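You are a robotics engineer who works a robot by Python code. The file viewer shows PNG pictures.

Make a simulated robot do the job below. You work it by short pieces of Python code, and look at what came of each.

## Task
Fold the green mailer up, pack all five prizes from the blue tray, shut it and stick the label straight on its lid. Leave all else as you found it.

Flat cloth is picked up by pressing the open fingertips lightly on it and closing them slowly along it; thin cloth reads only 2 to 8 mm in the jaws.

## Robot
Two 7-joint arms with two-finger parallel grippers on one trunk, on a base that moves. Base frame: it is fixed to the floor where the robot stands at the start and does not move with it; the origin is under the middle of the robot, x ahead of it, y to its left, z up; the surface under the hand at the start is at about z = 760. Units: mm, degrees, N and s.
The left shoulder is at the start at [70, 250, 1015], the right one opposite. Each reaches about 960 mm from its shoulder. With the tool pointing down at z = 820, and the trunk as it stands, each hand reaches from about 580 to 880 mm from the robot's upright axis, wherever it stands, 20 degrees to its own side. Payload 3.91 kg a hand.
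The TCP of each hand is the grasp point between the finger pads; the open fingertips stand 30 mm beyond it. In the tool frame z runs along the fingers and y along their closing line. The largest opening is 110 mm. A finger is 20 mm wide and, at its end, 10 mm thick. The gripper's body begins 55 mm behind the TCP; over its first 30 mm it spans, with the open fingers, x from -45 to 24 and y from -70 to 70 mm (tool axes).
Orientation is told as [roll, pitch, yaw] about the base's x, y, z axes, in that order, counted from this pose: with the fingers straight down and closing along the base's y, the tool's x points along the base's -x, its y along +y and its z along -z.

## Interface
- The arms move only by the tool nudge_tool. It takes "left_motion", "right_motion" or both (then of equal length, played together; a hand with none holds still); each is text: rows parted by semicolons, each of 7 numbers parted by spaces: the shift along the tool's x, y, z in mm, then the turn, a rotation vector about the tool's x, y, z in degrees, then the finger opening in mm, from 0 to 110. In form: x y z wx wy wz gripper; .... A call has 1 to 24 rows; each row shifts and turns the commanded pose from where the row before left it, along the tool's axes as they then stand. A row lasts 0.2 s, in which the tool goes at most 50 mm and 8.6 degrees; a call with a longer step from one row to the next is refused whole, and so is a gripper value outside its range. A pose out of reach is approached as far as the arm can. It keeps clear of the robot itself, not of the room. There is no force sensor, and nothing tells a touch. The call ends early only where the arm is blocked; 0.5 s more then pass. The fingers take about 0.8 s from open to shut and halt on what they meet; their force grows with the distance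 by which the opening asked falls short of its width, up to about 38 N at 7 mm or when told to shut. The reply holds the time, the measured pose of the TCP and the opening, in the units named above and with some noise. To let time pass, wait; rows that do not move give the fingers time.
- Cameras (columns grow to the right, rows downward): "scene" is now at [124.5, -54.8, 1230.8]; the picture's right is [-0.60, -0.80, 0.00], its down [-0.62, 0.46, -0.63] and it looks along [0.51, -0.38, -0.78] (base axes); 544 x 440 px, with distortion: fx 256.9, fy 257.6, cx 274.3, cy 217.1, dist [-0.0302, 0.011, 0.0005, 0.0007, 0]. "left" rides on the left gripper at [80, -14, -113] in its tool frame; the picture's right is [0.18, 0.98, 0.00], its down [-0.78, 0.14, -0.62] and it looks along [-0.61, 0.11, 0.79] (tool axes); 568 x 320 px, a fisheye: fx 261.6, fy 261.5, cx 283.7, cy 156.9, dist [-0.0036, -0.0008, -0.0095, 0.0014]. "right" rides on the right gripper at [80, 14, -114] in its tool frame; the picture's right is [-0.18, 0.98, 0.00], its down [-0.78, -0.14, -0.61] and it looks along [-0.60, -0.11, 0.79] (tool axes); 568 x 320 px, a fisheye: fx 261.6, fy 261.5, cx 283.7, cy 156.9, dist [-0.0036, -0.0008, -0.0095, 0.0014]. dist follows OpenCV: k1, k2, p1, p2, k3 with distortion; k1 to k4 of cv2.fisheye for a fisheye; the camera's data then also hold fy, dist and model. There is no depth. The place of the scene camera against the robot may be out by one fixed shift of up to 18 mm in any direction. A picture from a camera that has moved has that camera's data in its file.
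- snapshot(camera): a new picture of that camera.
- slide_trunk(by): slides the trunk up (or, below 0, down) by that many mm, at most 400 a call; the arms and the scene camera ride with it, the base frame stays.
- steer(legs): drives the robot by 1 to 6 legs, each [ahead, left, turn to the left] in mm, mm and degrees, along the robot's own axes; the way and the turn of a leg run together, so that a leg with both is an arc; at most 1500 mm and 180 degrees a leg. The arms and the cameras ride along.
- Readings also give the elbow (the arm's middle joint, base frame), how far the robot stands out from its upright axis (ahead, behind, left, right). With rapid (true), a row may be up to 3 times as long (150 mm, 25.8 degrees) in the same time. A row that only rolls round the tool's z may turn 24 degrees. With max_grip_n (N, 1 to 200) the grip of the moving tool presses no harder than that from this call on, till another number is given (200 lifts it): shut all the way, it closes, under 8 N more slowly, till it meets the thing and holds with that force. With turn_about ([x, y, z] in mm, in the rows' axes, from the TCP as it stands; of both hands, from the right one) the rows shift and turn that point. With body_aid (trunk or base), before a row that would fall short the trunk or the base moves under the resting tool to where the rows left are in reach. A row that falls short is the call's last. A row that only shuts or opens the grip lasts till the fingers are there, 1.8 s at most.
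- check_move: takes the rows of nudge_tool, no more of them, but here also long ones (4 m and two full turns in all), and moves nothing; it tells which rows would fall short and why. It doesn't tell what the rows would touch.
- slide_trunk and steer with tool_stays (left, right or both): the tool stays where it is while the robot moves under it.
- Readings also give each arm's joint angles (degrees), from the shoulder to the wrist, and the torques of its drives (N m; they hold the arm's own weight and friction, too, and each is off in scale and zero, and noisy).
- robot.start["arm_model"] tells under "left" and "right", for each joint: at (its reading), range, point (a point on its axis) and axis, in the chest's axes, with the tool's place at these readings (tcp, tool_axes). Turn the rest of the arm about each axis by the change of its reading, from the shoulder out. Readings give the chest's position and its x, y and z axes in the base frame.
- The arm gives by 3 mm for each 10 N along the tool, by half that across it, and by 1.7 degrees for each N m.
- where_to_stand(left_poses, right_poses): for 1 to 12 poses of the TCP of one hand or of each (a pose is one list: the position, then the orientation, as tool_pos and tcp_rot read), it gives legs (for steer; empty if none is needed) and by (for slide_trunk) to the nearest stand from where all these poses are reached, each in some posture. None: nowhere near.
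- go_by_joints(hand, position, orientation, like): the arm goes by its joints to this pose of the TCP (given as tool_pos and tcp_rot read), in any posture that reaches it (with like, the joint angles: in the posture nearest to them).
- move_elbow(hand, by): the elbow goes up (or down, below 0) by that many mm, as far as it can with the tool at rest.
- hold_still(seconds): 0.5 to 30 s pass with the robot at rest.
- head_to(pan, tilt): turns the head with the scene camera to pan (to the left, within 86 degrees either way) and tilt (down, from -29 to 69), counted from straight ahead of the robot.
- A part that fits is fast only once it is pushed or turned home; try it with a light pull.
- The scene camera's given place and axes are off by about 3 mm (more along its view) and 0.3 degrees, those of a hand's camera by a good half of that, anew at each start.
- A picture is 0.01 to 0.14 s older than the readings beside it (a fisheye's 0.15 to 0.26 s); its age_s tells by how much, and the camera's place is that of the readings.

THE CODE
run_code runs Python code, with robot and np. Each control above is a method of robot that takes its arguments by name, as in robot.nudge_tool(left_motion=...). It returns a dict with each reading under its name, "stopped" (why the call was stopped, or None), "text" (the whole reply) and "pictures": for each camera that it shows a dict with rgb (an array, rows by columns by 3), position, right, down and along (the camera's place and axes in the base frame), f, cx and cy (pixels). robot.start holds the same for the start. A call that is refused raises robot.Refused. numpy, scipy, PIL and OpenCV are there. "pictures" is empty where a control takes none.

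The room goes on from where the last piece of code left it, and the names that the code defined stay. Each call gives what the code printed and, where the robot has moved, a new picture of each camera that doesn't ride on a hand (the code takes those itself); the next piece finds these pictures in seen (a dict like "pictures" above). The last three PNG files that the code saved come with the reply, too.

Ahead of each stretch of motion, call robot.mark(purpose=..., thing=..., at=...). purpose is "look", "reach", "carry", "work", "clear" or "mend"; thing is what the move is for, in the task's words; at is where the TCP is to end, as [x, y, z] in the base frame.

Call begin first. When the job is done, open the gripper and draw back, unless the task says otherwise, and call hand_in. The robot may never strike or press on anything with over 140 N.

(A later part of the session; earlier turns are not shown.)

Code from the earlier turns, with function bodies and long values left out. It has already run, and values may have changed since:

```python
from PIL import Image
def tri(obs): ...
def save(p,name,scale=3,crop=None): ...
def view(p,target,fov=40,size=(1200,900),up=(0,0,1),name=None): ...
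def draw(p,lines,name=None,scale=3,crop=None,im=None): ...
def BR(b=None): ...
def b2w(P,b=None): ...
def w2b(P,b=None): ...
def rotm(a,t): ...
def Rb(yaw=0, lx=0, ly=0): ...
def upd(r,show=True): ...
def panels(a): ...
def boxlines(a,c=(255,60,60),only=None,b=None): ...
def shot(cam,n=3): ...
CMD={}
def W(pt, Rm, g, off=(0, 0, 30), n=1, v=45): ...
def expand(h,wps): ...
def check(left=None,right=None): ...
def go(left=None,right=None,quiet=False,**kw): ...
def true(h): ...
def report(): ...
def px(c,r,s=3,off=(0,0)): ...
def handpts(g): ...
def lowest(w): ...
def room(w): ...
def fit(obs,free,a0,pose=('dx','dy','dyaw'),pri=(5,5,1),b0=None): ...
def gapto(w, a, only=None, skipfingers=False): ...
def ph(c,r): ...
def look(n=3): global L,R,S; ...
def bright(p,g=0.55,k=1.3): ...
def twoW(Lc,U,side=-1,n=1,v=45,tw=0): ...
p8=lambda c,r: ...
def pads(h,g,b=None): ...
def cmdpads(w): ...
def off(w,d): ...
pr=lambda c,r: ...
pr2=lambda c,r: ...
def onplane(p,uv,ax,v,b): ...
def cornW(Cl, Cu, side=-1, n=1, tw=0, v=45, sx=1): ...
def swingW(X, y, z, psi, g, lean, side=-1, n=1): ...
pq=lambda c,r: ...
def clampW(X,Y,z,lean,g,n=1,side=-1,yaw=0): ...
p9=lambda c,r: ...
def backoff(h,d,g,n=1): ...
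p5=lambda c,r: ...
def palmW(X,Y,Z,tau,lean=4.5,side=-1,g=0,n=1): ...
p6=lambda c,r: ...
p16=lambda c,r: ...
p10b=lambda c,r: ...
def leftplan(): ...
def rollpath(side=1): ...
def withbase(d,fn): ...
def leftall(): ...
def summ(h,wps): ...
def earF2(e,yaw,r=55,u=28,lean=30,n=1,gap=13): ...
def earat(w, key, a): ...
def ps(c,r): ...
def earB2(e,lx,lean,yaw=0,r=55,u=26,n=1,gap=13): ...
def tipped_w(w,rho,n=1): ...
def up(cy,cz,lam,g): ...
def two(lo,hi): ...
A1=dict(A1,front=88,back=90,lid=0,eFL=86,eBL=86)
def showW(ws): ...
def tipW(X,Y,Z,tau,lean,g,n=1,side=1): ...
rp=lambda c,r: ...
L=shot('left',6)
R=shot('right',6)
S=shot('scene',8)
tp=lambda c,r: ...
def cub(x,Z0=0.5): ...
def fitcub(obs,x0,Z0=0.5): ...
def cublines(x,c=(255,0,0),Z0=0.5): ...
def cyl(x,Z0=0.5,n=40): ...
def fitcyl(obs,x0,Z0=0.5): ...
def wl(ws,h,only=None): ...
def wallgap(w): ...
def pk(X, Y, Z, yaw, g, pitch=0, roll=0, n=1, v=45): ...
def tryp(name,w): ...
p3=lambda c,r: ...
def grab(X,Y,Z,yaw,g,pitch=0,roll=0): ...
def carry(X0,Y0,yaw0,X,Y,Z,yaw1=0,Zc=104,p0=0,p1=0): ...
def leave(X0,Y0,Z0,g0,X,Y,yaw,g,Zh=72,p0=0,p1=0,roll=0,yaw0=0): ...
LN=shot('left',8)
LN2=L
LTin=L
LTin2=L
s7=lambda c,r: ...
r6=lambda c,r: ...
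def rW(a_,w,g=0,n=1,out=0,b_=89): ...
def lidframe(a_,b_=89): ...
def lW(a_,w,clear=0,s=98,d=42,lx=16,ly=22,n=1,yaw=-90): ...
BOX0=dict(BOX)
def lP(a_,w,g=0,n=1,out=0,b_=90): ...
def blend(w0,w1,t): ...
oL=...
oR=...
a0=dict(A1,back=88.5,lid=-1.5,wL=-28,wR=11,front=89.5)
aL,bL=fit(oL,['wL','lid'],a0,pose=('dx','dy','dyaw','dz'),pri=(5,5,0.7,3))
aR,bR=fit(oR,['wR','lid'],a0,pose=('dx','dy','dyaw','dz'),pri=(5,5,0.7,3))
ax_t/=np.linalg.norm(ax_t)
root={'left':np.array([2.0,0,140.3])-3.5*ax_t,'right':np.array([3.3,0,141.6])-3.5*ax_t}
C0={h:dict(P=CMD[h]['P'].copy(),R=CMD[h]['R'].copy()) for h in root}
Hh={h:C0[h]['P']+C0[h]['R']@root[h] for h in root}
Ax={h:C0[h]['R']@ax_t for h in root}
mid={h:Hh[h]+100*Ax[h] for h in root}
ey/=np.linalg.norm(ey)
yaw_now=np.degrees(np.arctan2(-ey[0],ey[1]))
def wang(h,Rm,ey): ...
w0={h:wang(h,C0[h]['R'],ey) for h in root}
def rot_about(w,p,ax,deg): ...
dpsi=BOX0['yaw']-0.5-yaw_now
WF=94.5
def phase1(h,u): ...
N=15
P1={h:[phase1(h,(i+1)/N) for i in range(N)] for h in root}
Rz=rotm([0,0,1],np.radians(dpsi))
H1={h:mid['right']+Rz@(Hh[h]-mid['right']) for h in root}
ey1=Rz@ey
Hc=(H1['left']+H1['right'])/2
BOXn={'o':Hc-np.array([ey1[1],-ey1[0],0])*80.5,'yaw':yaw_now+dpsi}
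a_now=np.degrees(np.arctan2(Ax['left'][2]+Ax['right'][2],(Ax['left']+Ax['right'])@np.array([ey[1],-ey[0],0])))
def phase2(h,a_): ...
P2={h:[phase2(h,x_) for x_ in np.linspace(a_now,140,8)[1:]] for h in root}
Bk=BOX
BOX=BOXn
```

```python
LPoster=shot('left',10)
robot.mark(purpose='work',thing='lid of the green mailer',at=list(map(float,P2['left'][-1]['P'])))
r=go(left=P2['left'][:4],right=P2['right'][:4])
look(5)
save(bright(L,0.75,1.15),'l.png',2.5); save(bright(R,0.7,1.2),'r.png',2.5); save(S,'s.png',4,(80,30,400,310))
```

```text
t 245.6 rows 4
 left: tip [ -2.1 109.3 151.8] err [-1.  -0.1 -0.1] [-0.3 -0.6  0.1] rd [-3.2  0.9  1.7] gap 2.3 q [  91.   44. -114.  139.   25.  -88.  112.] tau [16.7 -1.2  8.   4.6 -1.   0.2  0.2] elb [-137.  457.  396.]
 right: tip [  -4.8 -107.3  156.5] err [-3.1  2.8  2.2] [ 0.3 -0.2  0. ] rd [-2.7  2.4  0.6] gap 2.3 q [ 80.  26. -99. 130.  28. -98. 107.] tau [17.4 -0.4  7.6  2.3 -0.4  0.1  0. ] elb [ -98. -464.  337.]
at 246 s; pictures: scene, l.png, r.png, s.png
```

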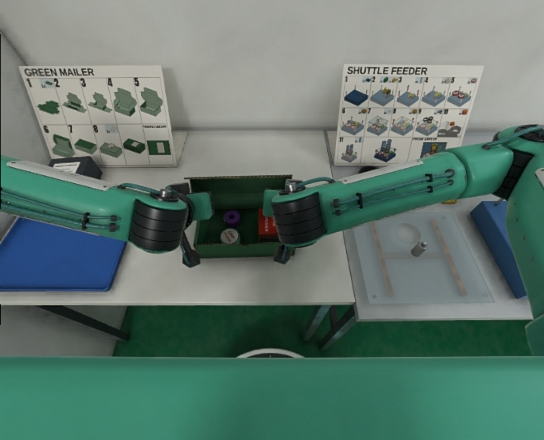

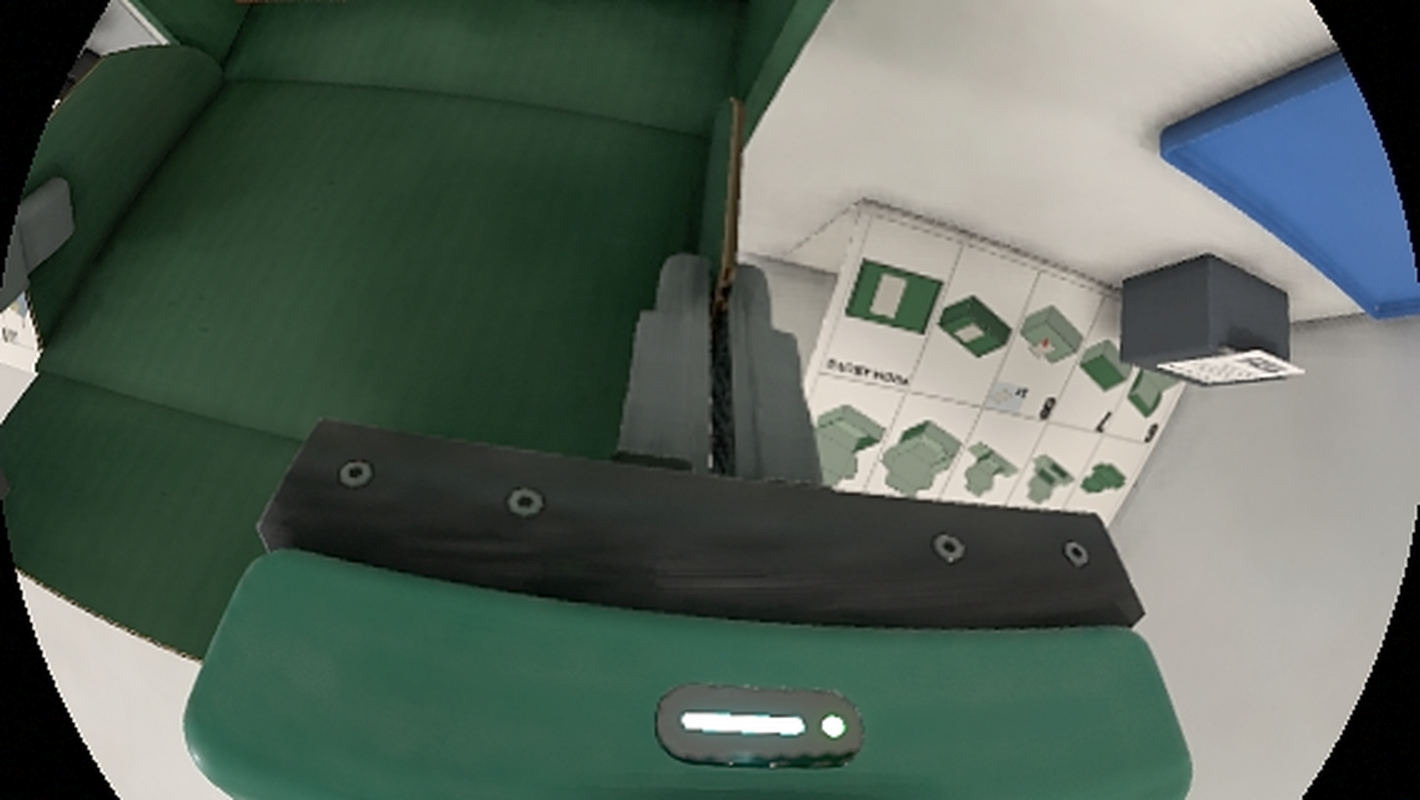

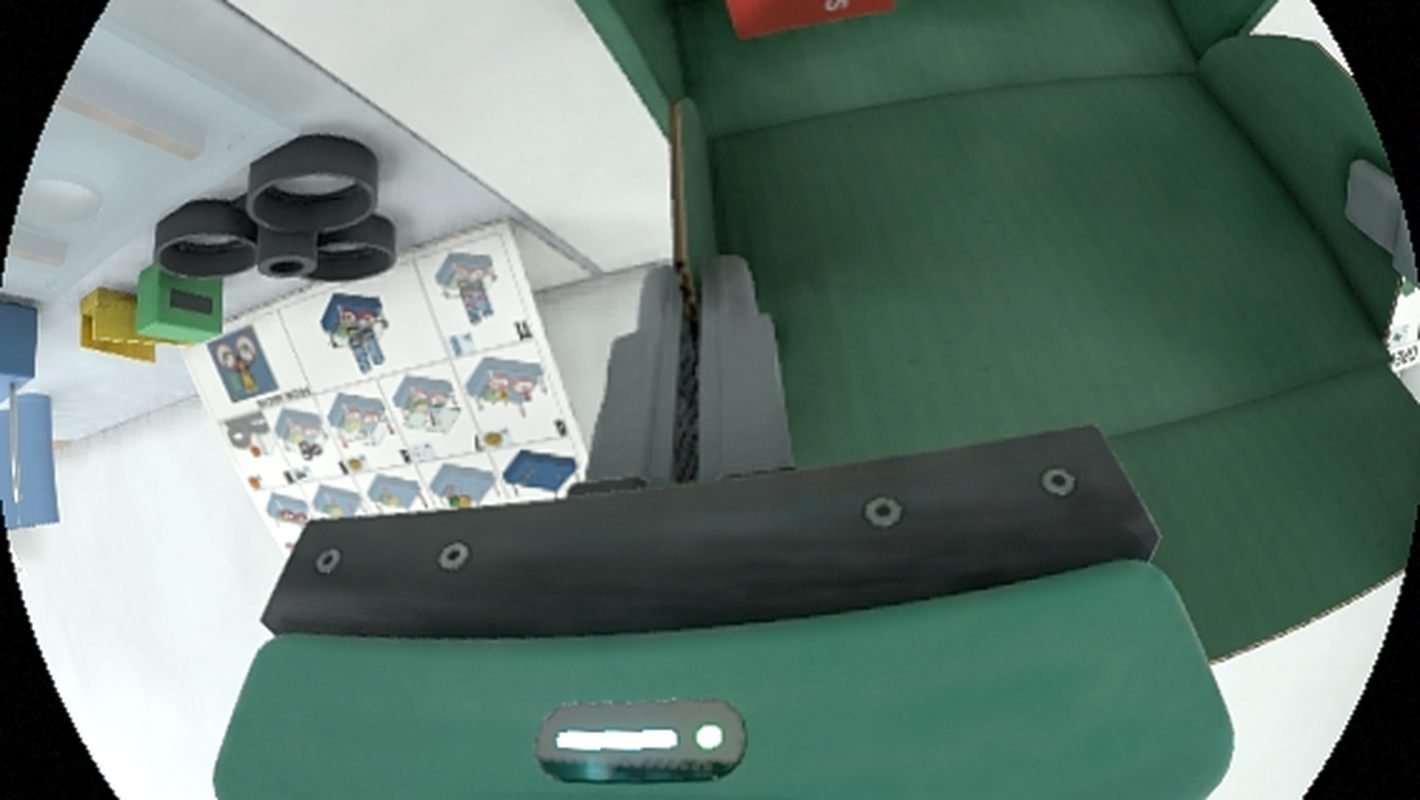

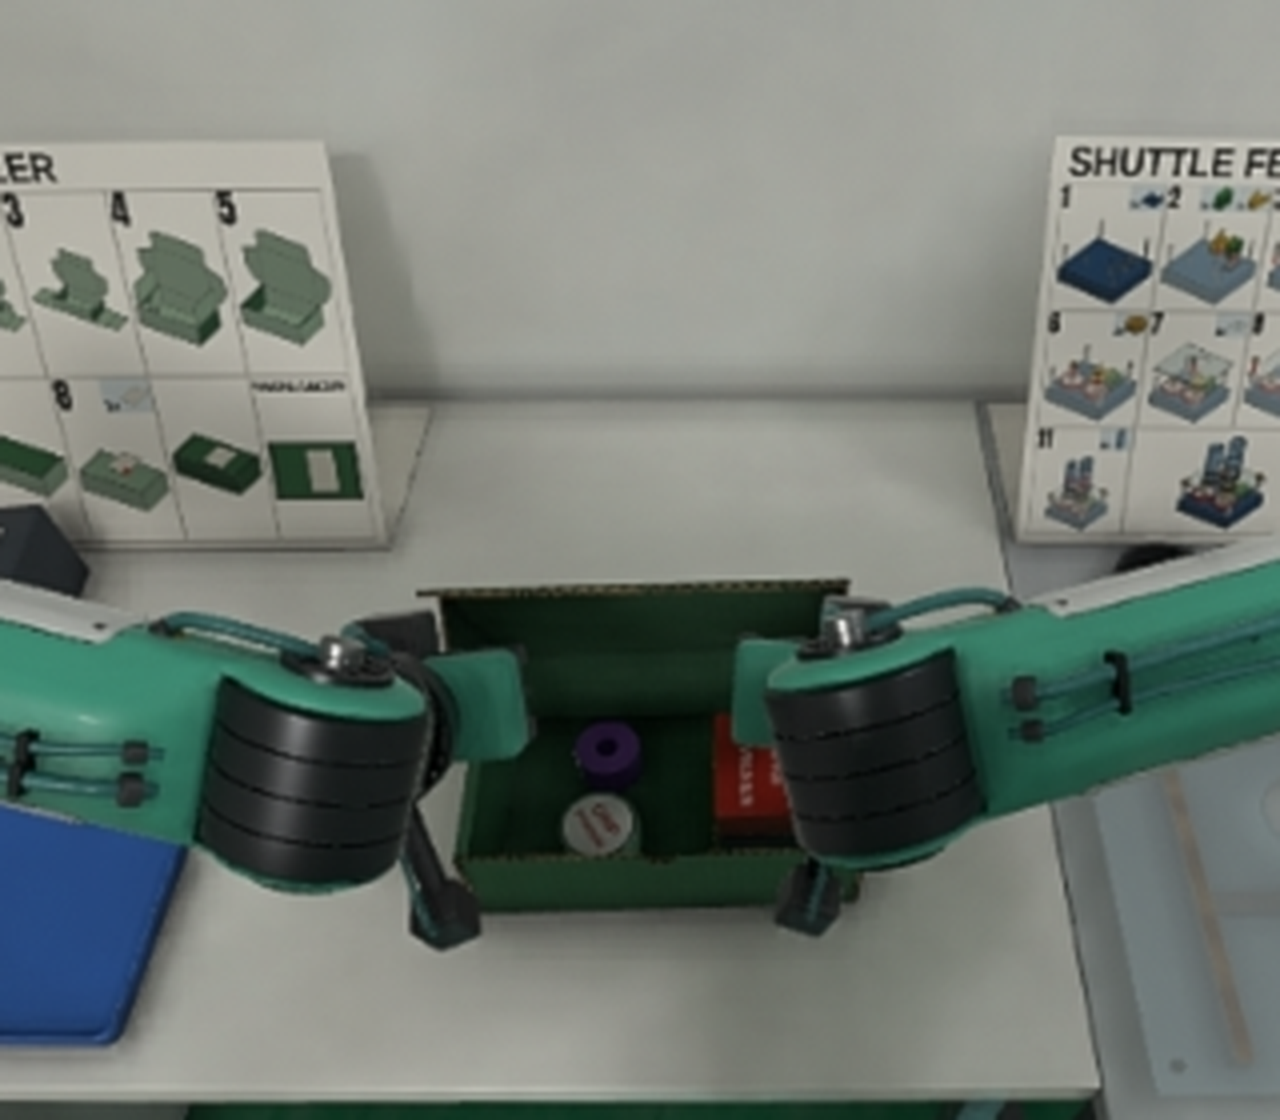

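```python
LPoster2=shot('left',10)
r=go(left=P2['left'][4:],right=P2['right'][4:])
look(5)
save(bright(L,0.6,1.25),'l.png',2.5); save(bright(R,0.6,1.3),'r.png',2.5); save(S,'s.png',4,(80,30,400,310))
```

```text
t 246.7 rows 3
 left: tip [-24.6 107.6 116.5] err [ 0.3 -1.8  1.4] [-0.5 -0.5  0.1] rd [-2.1 -0.2  1. ] gap 2.3 q [  76.   39. -124.  138.  -15. -104.  119.] tau [14.1 -1.1  5.4  6.8 -0.4  0.6  0.1] elb [-129.  433.  315.]
 right: tip [ -29.5 -110.9  119.6] err [-3.3 -0.5  2.6] [ 0.1 -0.1 -0.3] rd [-2.4  2.2  0.1] gap 2.3 q [  75.   20. -118.  130.   -5. -110.  119.] tau [17.2 -1.6  7.4  4.2 -1.3  0.1 -0. ] elb [ -97. -426.  293.]
at 247 s; pictures: scene, l.png, r.png, s.png
```

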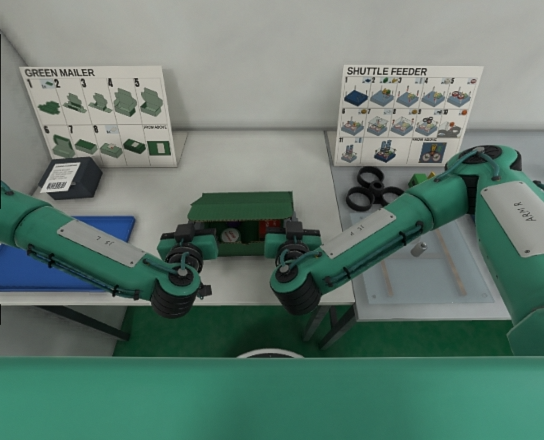

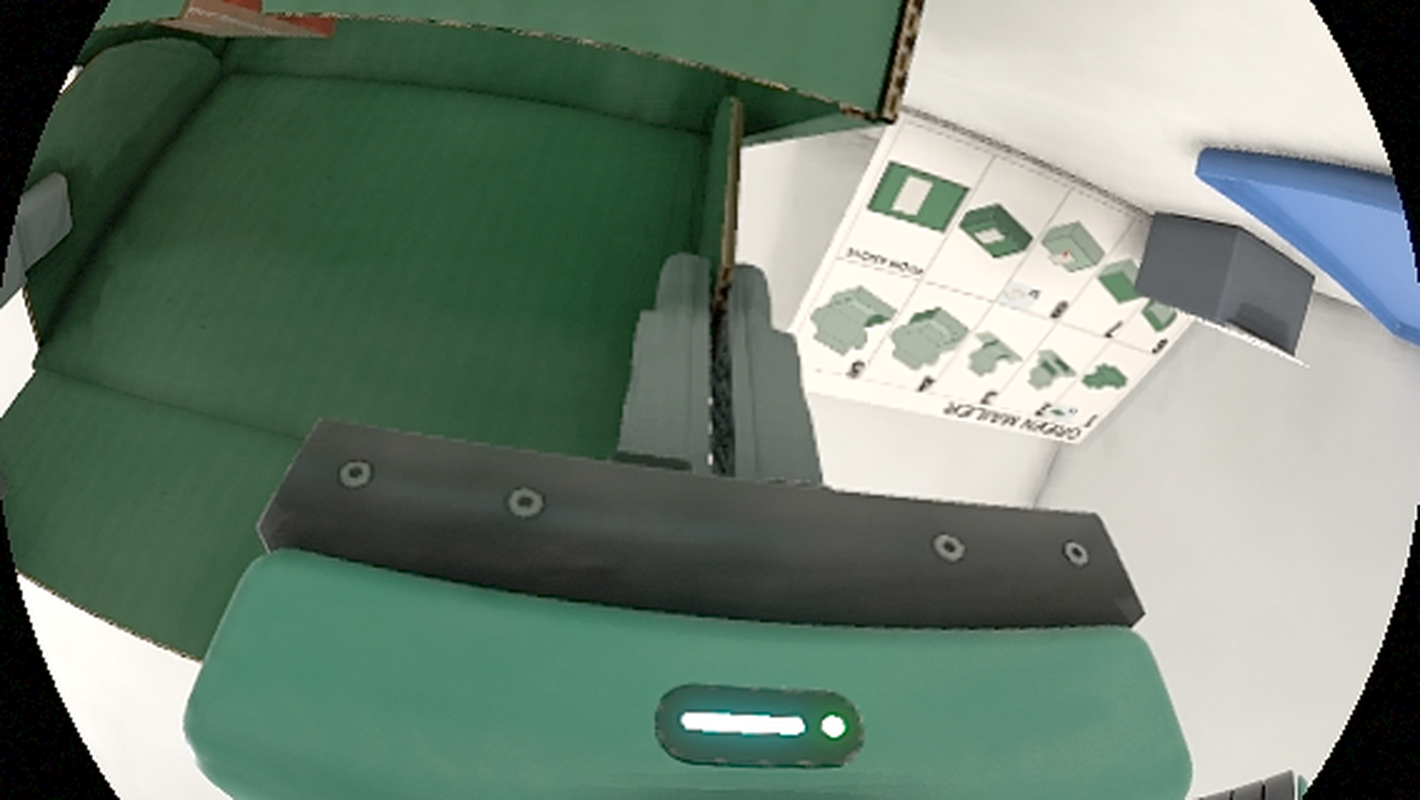

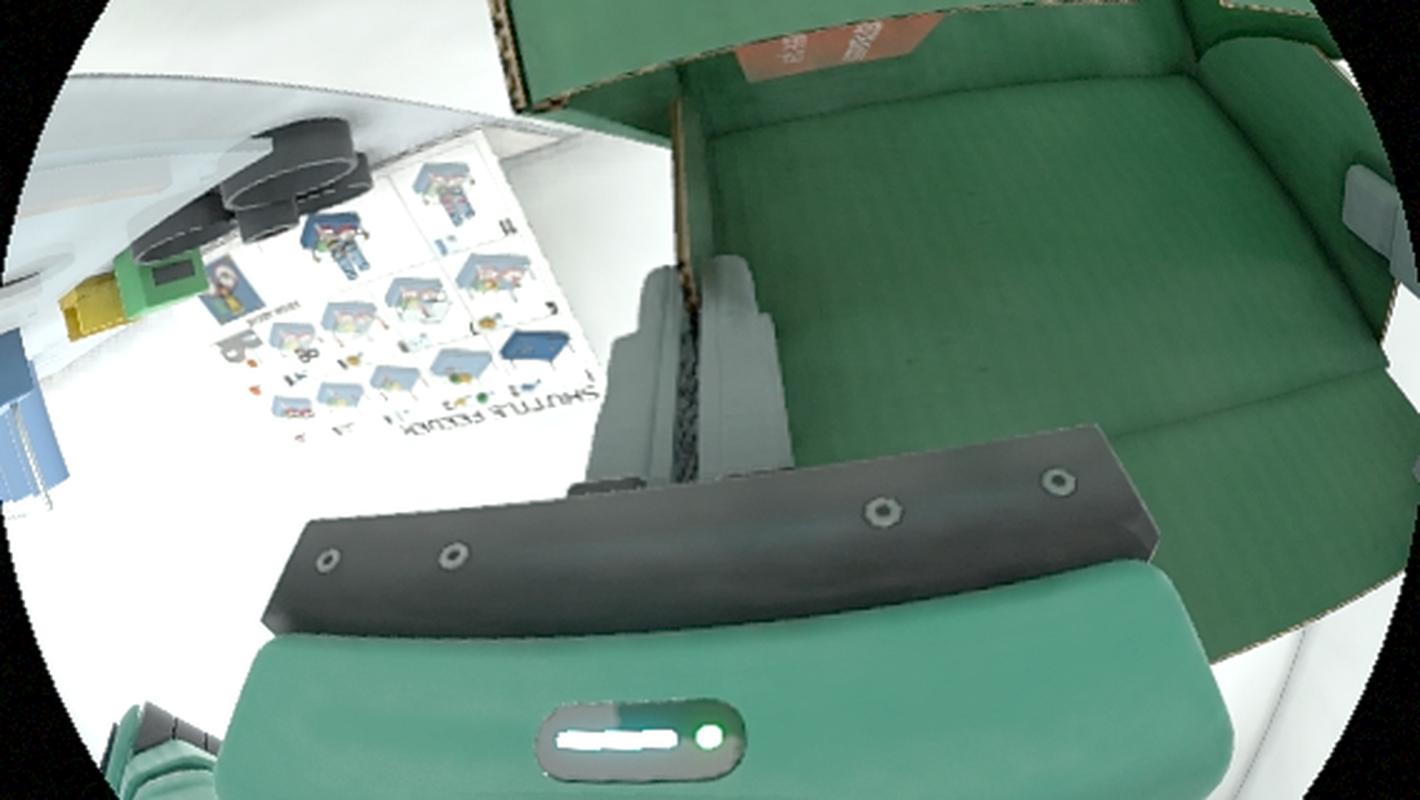

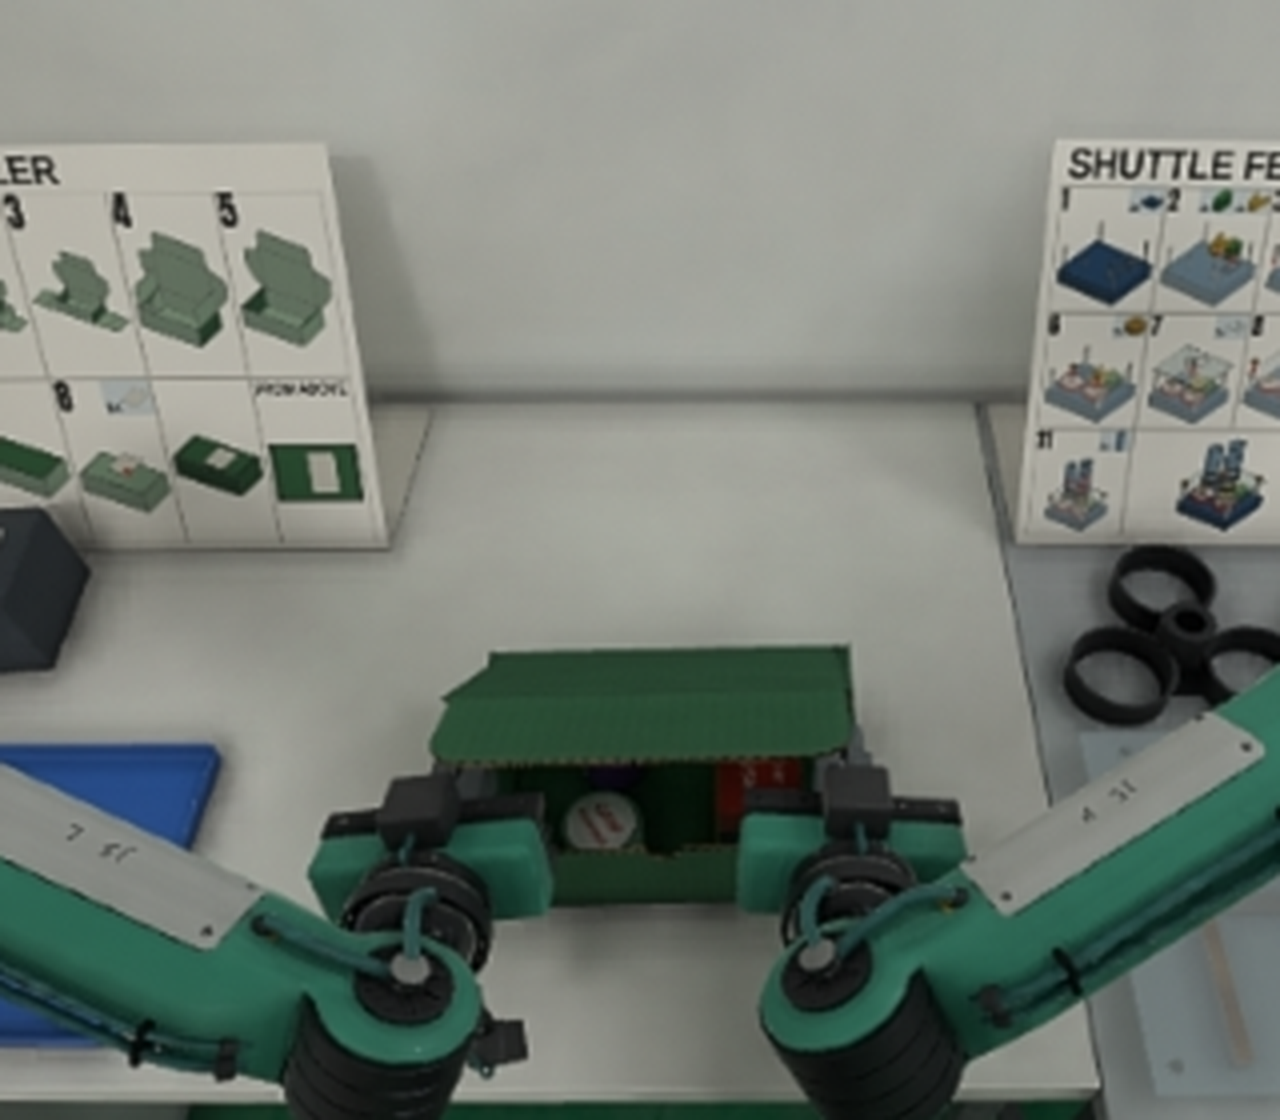

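```python
LPoster3=shot('left',10); SD=shot('scene',10)
n8=lambda c,r: px(c,r,8,(0,30)); m8=lambda c,r: px(c,r,8,(0,100)); p2=lambda c,r: px(c,r,2)
OB={'NR':[(LN,n8(745,492)),(LN2,m8(320,365)),(LTin,p3(1334,568)),(LTin2,p2(958,484)),(LPoster,ph(1262,365))],
'NL':[(LN,n8(985,1155)),(LN2,m8(745,1087)),(LTin,p3(1529,489)),(LTin2,p2(1086,416)),(LPoster,ph(1313,381))],
'FL':[(LN,n8(355,1112)),(LN2,m8(115,900)),(LTin,p3(1474,683)),(LTin2,p2(1022,531)),(LPoster,ph(1219,454))],
'FR':[(LN,n8(130,602)),(LPoster,ph(1170,447))]}
LAB={}
for k,o in OB.items():
    X_,e=tri(o); LAB[k]=X_; print(k,w2b(X_).round(1),np.round(e,1))
print('width',np.linalg.norm(LAB['NR']-LAB['NL']),np.linalg.norm(LAB['FR']-LAB['FL']),'len',np.linalg.norm(LAB['NR']-LAB['FR']),np.linalg.norm(LAB['NL']-LAB['FL']))
ls=[(np.array([LAB[k] for k in('NR','NL','FL','FR','NR')]),(255,0,0))]
draw(SD,ls,'a.png',10,(25,145,125,215))
c_=b2w([330,330,60])
ims=[view(p,b2w([292,350,55]),fov=42,size=(700,420))['rgb'] for p in(LPoster,LPoster2,LPoster3,SD)]
Image.fromarray(np.concatenate([np.concatenate(ims[:2],1),np.concatenate(ims[2:],1)],0)).save('b.png')
ims=[view(p,np.mean(list(LAB.values()),0),fov=f_,size=(700,420))['rgb'] for p,f_ in((LPoster,28),(LPoster2,24),(LPoster3,22),(LTin2,45))]
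Image.fromarray(np.concatenate([np.concatenate(ims[:2],1),np.concatenate(ims[2:],1)],0)).save('c.png')
```

```text
NR [100.1 512.   69.7] [2.3 1.1 1.3 4.2 3.3]
NL [ 90.3 583.1  72.8] [2.4 0.2 1.4 0.6 3.2]
FL [208.  596.8  70.8] [2.4 1.1 0.7 2.1 4.5]
FR [208.8 517.9  73.7] [2.8 2.8]
width 71.78930812346643 78.92411387947271 len 108.90067604859003 118.58477358410619
at 247 s; pictures: a.png, b.png, c.png
```

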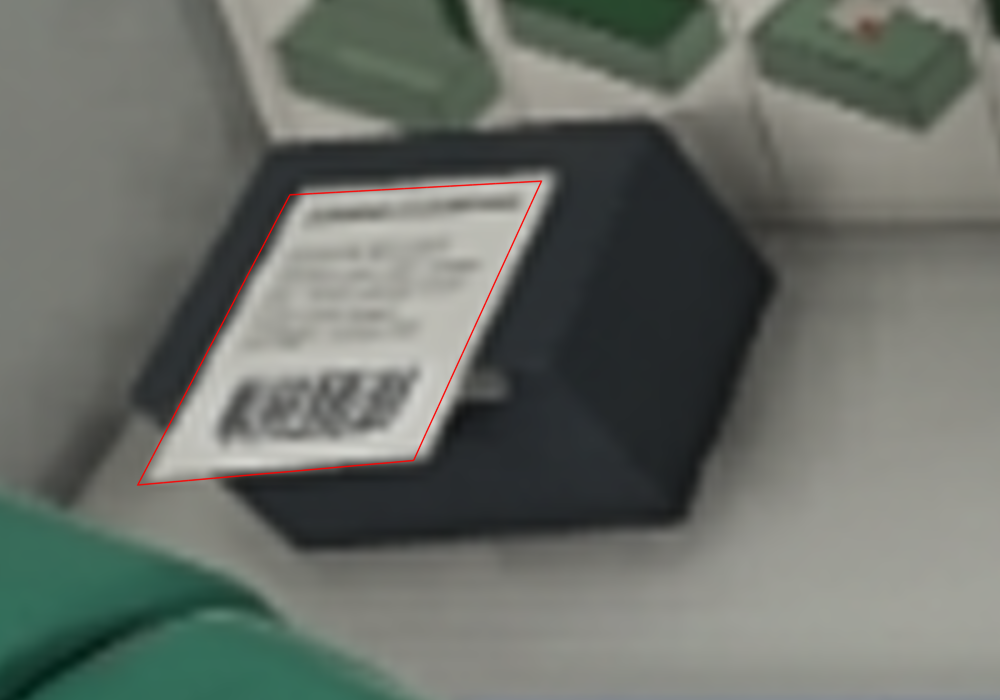

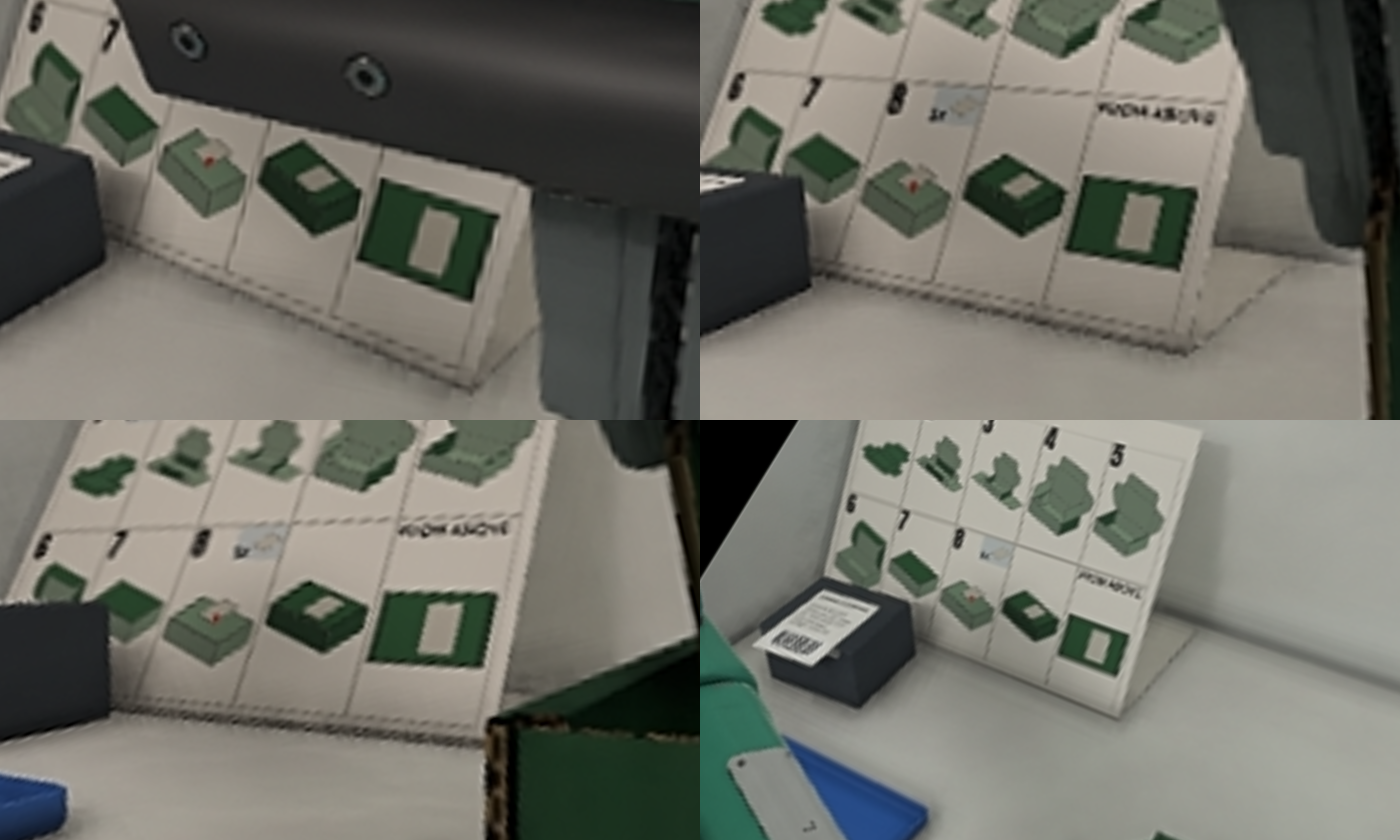

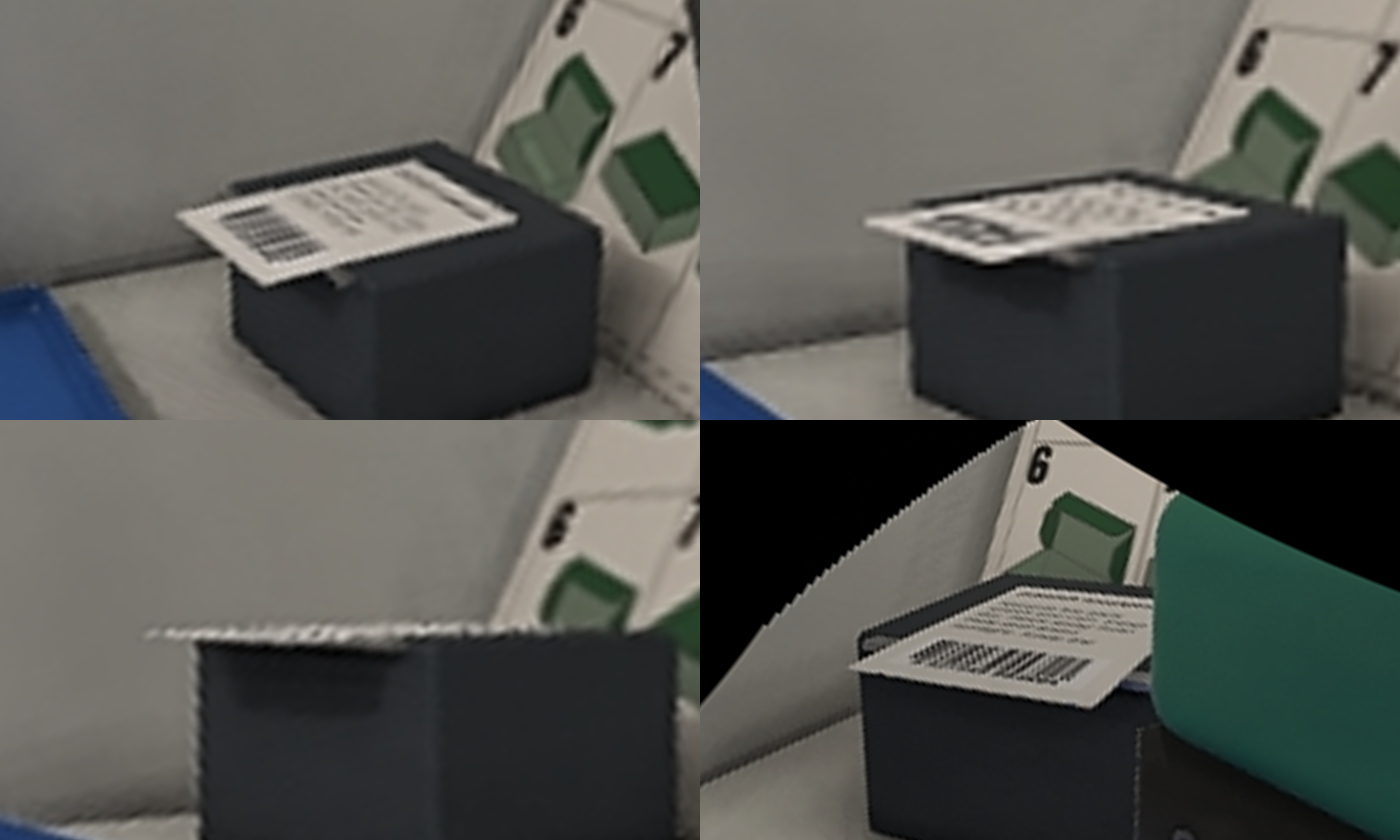

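```python
oS=[(SD,'lid',2,ps(443,699)),(SD,'lid',1,ps(853,690)),(SD,'back',2,ps(490,653)),(SD,'back',1,ps(850,645)),(SD,'tuck',(3,4),ps(640,762)),(SD,'front',(1,2),ps(590,853)),(SD,'front',(1,2),ps(710,850)),(SD,'front',(0,3),ps(640,905))]
aS,bS=fit(oS,['back','lid','tuck'],dict(A1,back=89,lid=51,tuck=18,wL=94,wR=94,front=89),pose=('dx','dy','dyaw'),pri=(4,4,1))
A1.update(back=89,lid=51,tuck=18,wL=92,wR=92,front=89)
HX,HZ=80.3,73.0
def vW(th,t,r=42,g=54,Y=-15,cB=0,cA=3,n=1,lam=None,e=(2.5,-1,-1.5)):
    th_,t_=np.radians([th,t]); el=np.array([-np.cos(th_),np.sin(th_)]); nl=np.array([np.sin(th_),np.cos(th_)])
    K_=np.array([HX,HZ])+154.5*el; et=np.array([-np.cos(th_-t_),np.sin(th_-t_)]); nt=np.array([np.sin(th_-t_),np.cos(th_-t_)])
    B=K_+r*et+(1.5+cB)*nt
    if lam is None: lam=th-np.degrees(np.arcsin(np.clip((1.5+cA-(B-K_)@nl)/g,-1,1)))
    l_=np.radians(lam); c_=B+g/2*np.array([np.cos(l_),-np.sin(l_)])
    return W(np.array([c_[0],Y,c_[1]])+e,Rb(90,lam,0),g,n=n)
for th,t in[(40,18),(40,30),(40,45),(39,62),(38,80),(36,96),(33,107),(27,108),(20,108)]:
    w=vW(th,t); print(th,t,'lean',np.degrees(np.arcsin(-(w['R'][:,2]@BR())[0])).round(1),cmdpads(w)[0],cmdpads(w)[2])
hovV=vW(40,18,cB=14,lam=16)
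c_=CMD['right']; t0=w2b(c_['P']+c_['R']@[0,0,30]); zb=c_['R'][:,2]@BR()
RwP=[dict(c_,g=16,n=1),W(t0-33*zb+[0,-2,0],BR().T@blend(c_,hovV,0.02),18),W(t0-38*zb+[0,-62,12],BR().T@blend(c_,hovV,0.14),24),W([-62,-172,200],BR().T@blend(c_,hovV,0.5),40),W([-62,-120,228],BR().T@blend(c_,hovV,0.76),50),hovV]
summ('right',RwP); check(right=RwP)
E=expand('right',RwP); Pl=CMD['left']['P']+handpts(2)@CMD['left']['R'].T
for p in E: print(w2b(p['P']+p['R']@[0,0,30]).round(0),gapto(p,A1,['lid','wR','tuck','front','oR']),round(lowest(p)),round(np.linalg.norm((p['P']+handpts(p['g'])@p['R'].T)[::2,None]-Pl[None,::2],axis=2).min()))
```

```text
{'back': 90.8, 'lid': 48.7, 'tuck': 18.7, 'dx': 0.6, 'dy': -1.9, 'dyaw': 0.2} res [ 0.  -0.1  0.   0.1  1.4  0.  -1.8  0.4 -0.   0.1  0.2 -0.2]
40 18 lean 22.7 [-24.1  -6.  167.1] [-73.9  -6.  187.9]
40 30 lean 13.4 [-24.1  -6.  167.1] [-76.7  -6.  179.6]
40 45 lean 2.1 [-23.6  -6.  166.6] [-77.5  -6.  168.6]
39 62 lean -10.2 [-23.4  -6.  163.3] [-76.5  -6.  153.7]
38 80 lean -19.6 [-20.3  -6.  157.8] [-71.2  -6.  139.6]
36 96 lean -23.3 [-14.9  -6.  148. ] [-64.5  -6.  126.7]
33 107 lean -23.6 [-10.3  -6.  137.3] [-59.8  -6.  115.7]
27 108 lean -29.3 [-15.8  -6.  126.8] [-62.9  -6.  100.4]
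20 108 lean -36.3 [-21.8  -6.  114.4] [-65.3  -6.   82.4]
  elbow Y -665.0 -428.0 err 19.0 q min [  56.   13. -113.   95.  -19. -108.  -11.] max [ 95.  53. -89. 144. 110. -68. 113.] step [15.  9. 13.  8. 12.  9. 17.]
18 rows: right hand would fall short: row 4, 5, 6, 7, 8, 9, 10 (row 4: joint 4 at its end (1 is at the shoulder); short by 9.0 mm and 2.0 degrees; another posture of the arm reaches the last pose; with body_aid the robot looks for a place from which the rows are in reach)
[ -26. -110.  117.] {'lid': 24, 'tuck': 9, 'wR': 7, 'oR': 34} 61 85
[ -57. -111.  128.] {'lid': 36, 'tuck': 30, 'wR': 12} 76 90
[ -60. -141.  135.] {'lid': 35, 'tuck': 32, 'wR': 17} 96 129
[ -62. -171.  142.] {'tuck': 43, 'wR': 42} 114 165
[ -62. -171.  152.] {'tuck': 44, 'wR': 43} 135 170
[ -62. -172.  161.] {'lid': 44, 'tuck': 42} 151 177
[ -62. -172.  171.] {'lid': 45, 'tuck': 39} 161 184
[ -62. -172.  181.] {'tuck': 38} 171 191
[ -62. -172.  190.] {'tuck': 38} 181 197
[ -62. -172.  200.] {'tuck': 41} 192 199
[ -62. -159.  207.] {'tuck': 32} 200 188
[ -62. -146.  214.] {'tuck': 29} 209 178
[ -62. -133.  221.] {'tuck': 30} 218 169
[ -62. -120.  228.] {'tuck': 34} 224 162
[-57. -94. 219.] {'lid': 43, 'tuck': 24} 214 138
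[-52. -68. 211.] {'lid': 34, 'tuck': 20} 204 115
[-48. -42. 202.] {'lid': 28, 'tuck': 17} 194 92
[-43. -16. 193.] {'lid': 24, 'tuck': 14} 183 70
at 247 s; pictures: scene
```

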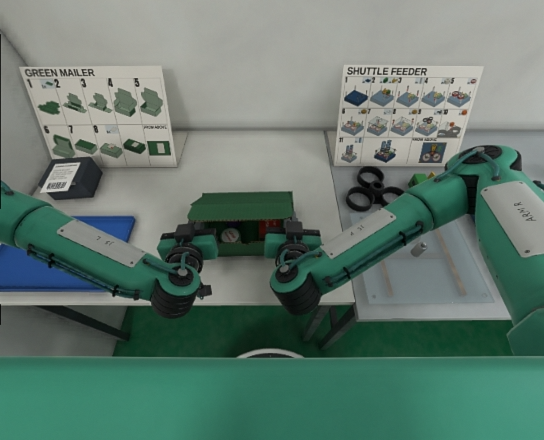

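```python
def labR(yaw=6,pitch=8):
    # fingers along +X (turned by yaw), tipped down by pitch; closing line upright; camera on the left
    z=np.array([1.,0,0]); x=np.array([0,1.,0]); Rm=np.stack([x,np.cross(z,x),z],1)
    return rotm([0,0,1],np.radians(yaw))@rotm([0,1,0],np.radians(pitch))@Rm
cL=CMD['left']; tl=w2b(cL['P']+cL['R']@[0,0,30]); zl=cL['R'][:,2]@BR()
preL=W([55,543,84],labR(6,10),36)
LwP=[dict(cL,g=16,n=1),W(tl-33*zl+[0,2,0],BR().T@blend(cL,preL,0.01),18),W(tl-38*zl+[0,80,6],BR().T@blend(cL,preL,0.1),24),W([-10,400,112],BR().T@blend(cL,preL,0.75),34),preL]
back=[W([110,548,72],labR(6,8),0),W([60,540,100],labR(6,10),0),W([-45,200,125],labR(2,14),0),W([-45,-20,110],labR(0,18),0),W([-42,-20,88],labR(0,18),0),W([-100,-20,100],labR(0,18),20)]
Vs=[vW(*q) for q in[(40,30),(40,45),(39,62),(38,80),(36,96),(33,107),(27,108),(20,108)]]
for d in([0,0,0],[-70,0,0],[-110,0,0],[-150,0,0]):
    print(d)
    withbase(d,lambda:(summ('right',RwP+Vs),summ('left',LwP),summ('left',LwP+back)))
```

```text
[0, 0, 0]
  elbow Y -643.0 -386.0 err 18.6 q min [  30.    7. -115.   95.  -32.  -98.  -10.] max [ 98.  48. -58. 144. 108. -78.  81.] step [ 7.  8.  6.  8. 12.  5.  8.]
  elbow Y 416.0 545.0 err 16.4 q min [  45.   46.  -99.  104.  -60. -100.   55.] max [ 53.  90. -92. 144. -23. -42.  99.] step [7. 8. 4. 7. 6. 6. 6.]
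  elbow Y 260.0 545.0 err 16.4 q min [  11.   20. -100.   94.  -61. -100.  -27.] max [ 53.  90. -72. 144. -23. -40.  99.] step [7. 9. 6. 7. 6. 8. 8.]
[-70, 0, 0]
  elbow Y -649.0 -384.0 err 0.0 q min [  68.    6. -121.   81.   -8.  -99.  -24.] max [ 109.   50. -104.  136.  118.  -54.  107.] step [ 5.  8.  2.  8. 12. 10. 11.]
  elbow Y 403.0 538.0 err 0.0 q min [  69.   43. -118.   95.  -55.  -95.   54.] max [  76.   82. -109.  138.  -12.  -39.  109.] step [2. 7. 3. 7. 7. 5. 6.]
  elbow Y 287.0 538.0 err 0.0 q min [  36.   24. -118.   84.  -57. -100.  -11.] max [ 77.  82. -84. 138. -12. -37. 109.] step [9. 7. 6. 7. 7. 8. 8.]
[-110, 0, 0]
  elbow Y -629.0 -375.0 err 0.0 q min [  76.    5. -121.   72.   -3.  -94.  -32.] max [ 114.   45. -110.  130.  122.  -45.  112.] step [ 6.  7.  2.  9. 14. 10. 15.]
  elbow Y 394.0 531.0 err 0.0 q min [  76.   41. -119.   89.  -53.  -90.   54.] max [  80.   78. -112.  132.   -8.  -37.  112.] step [2. 7. 3. 8. 7. 6. 7.]
  elbow Y 286.0 531.0 err 0.0 q min [  55.   24. -119.   78.  -56. -101.    4.] max [ 80.  78. -98. 132.  -8. -36. 112.] step [6. 7. 4. 8. 7. 7. 8.]
[-150, 0, 0]
  elbow Y -616.0 -352.0 err 0.0 q min [  79.    2. -120.   61.    0.  -88.  -38.] max [ 112.   43. -110.  124.  123.  -43.  114.] step [ 5.  7.  2. 10. 15. 10. 15.]
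  elbow Y 385.0 522.0 err 0.0 q min [  77.   40. -119.   83.  -52.  -85.   54.] max [  83.   73. -113.  127.   -5.  -35.  113.] step [3. 6. 2. 8. 8. 5. 8.]
  elbow Y 276.0 522.0 err 0.0 q min [  67.   22. -119.   70.  -57.  -98.   15.] max [  83.   73. -107.  127.   -5.  -34.  113.] step [3. 7. 2. 8. 8. 6. 9.]
at 247 s; pictures: none, as the robot has not moved
```

```python
robot.mark(purpose='reach',thing='tuck flap of the mailer lid (step back for elbow room)',at=list(map(float,CMD['right']['P'])))
r=robot.steer(legs=[[-100,0,0]],tool_stays='both'); print(r['stopped']); upd(r,False); report(); print(r['text'])
look(5)
save(bright(L,0.6,1.25),'l.png',2); save(bright(R,0.6,1.3),'r.png',2); save(S,'s.png',4,(80,30,400,310))
```

```text
None
 left: tip [-27.6 109.4 115.9] err [-2.8 -0.1  0.9] [-0.3 -0.5  0.3] rd [-4.6  2.6  1.6] gap 2.3 q [  81.   39. -120.  125.   -8.  -89.  119.] tau [16.8 -1.2  7.6  5.7 -0.6  0.4  0.2] elb [-226.  436.  344.]
 right: tip [ -31.1 -108.4  118.9] err [-4.8  1.8  2.2] [ 0.2  0.3 -0.1] rd [-3.7  1.8  0.8] gap 2.3 q [  79.   23. -114.  118.   -1.  -94.  116.] tau [19.6 -1.5  9.3  3.9 -1.6  0.  -0. ] elb [-198. -444.  326.]
t: 249.4
left_tool_pos: [378.6, -254.2, 889.3]
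left_tcp_rot: [-10.9, -70.4, 10.7]
left_finger_gap: 2.3
left_joint angles: [81.4, 39.2, -120.2, 125.4, -7.7, -88.9, 118.7]
left_joint torques: [16.8, -1.21, 7.59, 5.67, -0.6, 0.37, 0.18]
left_elbow: [226.4, 78.3, 1107.3]
right_tool_pos: [367.4, -472.7, 890.9]
right_tcp_rot: [10.4, -69.1, -15.4]
right_finger_gap: 2.3
right_joint angles: [79.0, 23.4, -114.5, 118.4, -0.8, -93.6, 116.3]
right_joint torques: [19.6, -1.54, 9.33, 3.89, -1.55, 0.04, -0.05]
right_elbow: [211.5, -801.4, 1088.8]
trunk travel left (down, up): [-600.0, 340.0]
robot x, y, heading: [-194.8, -381.8, -4.0]
stands out: [599.0, 290.0, 572.0, 468.0]
chest position: [-190.6, -380.9, 1168.9]
chest axes: [[0.9974, -0.072, -0.0037], [0.072, 0.9974, -0.0003], [0.0037, 0.0, 1.0]]
head pan, tilt: [0.0, 55.0]
at 249 s; pictures: scene, l.png, r.png, s.png
```

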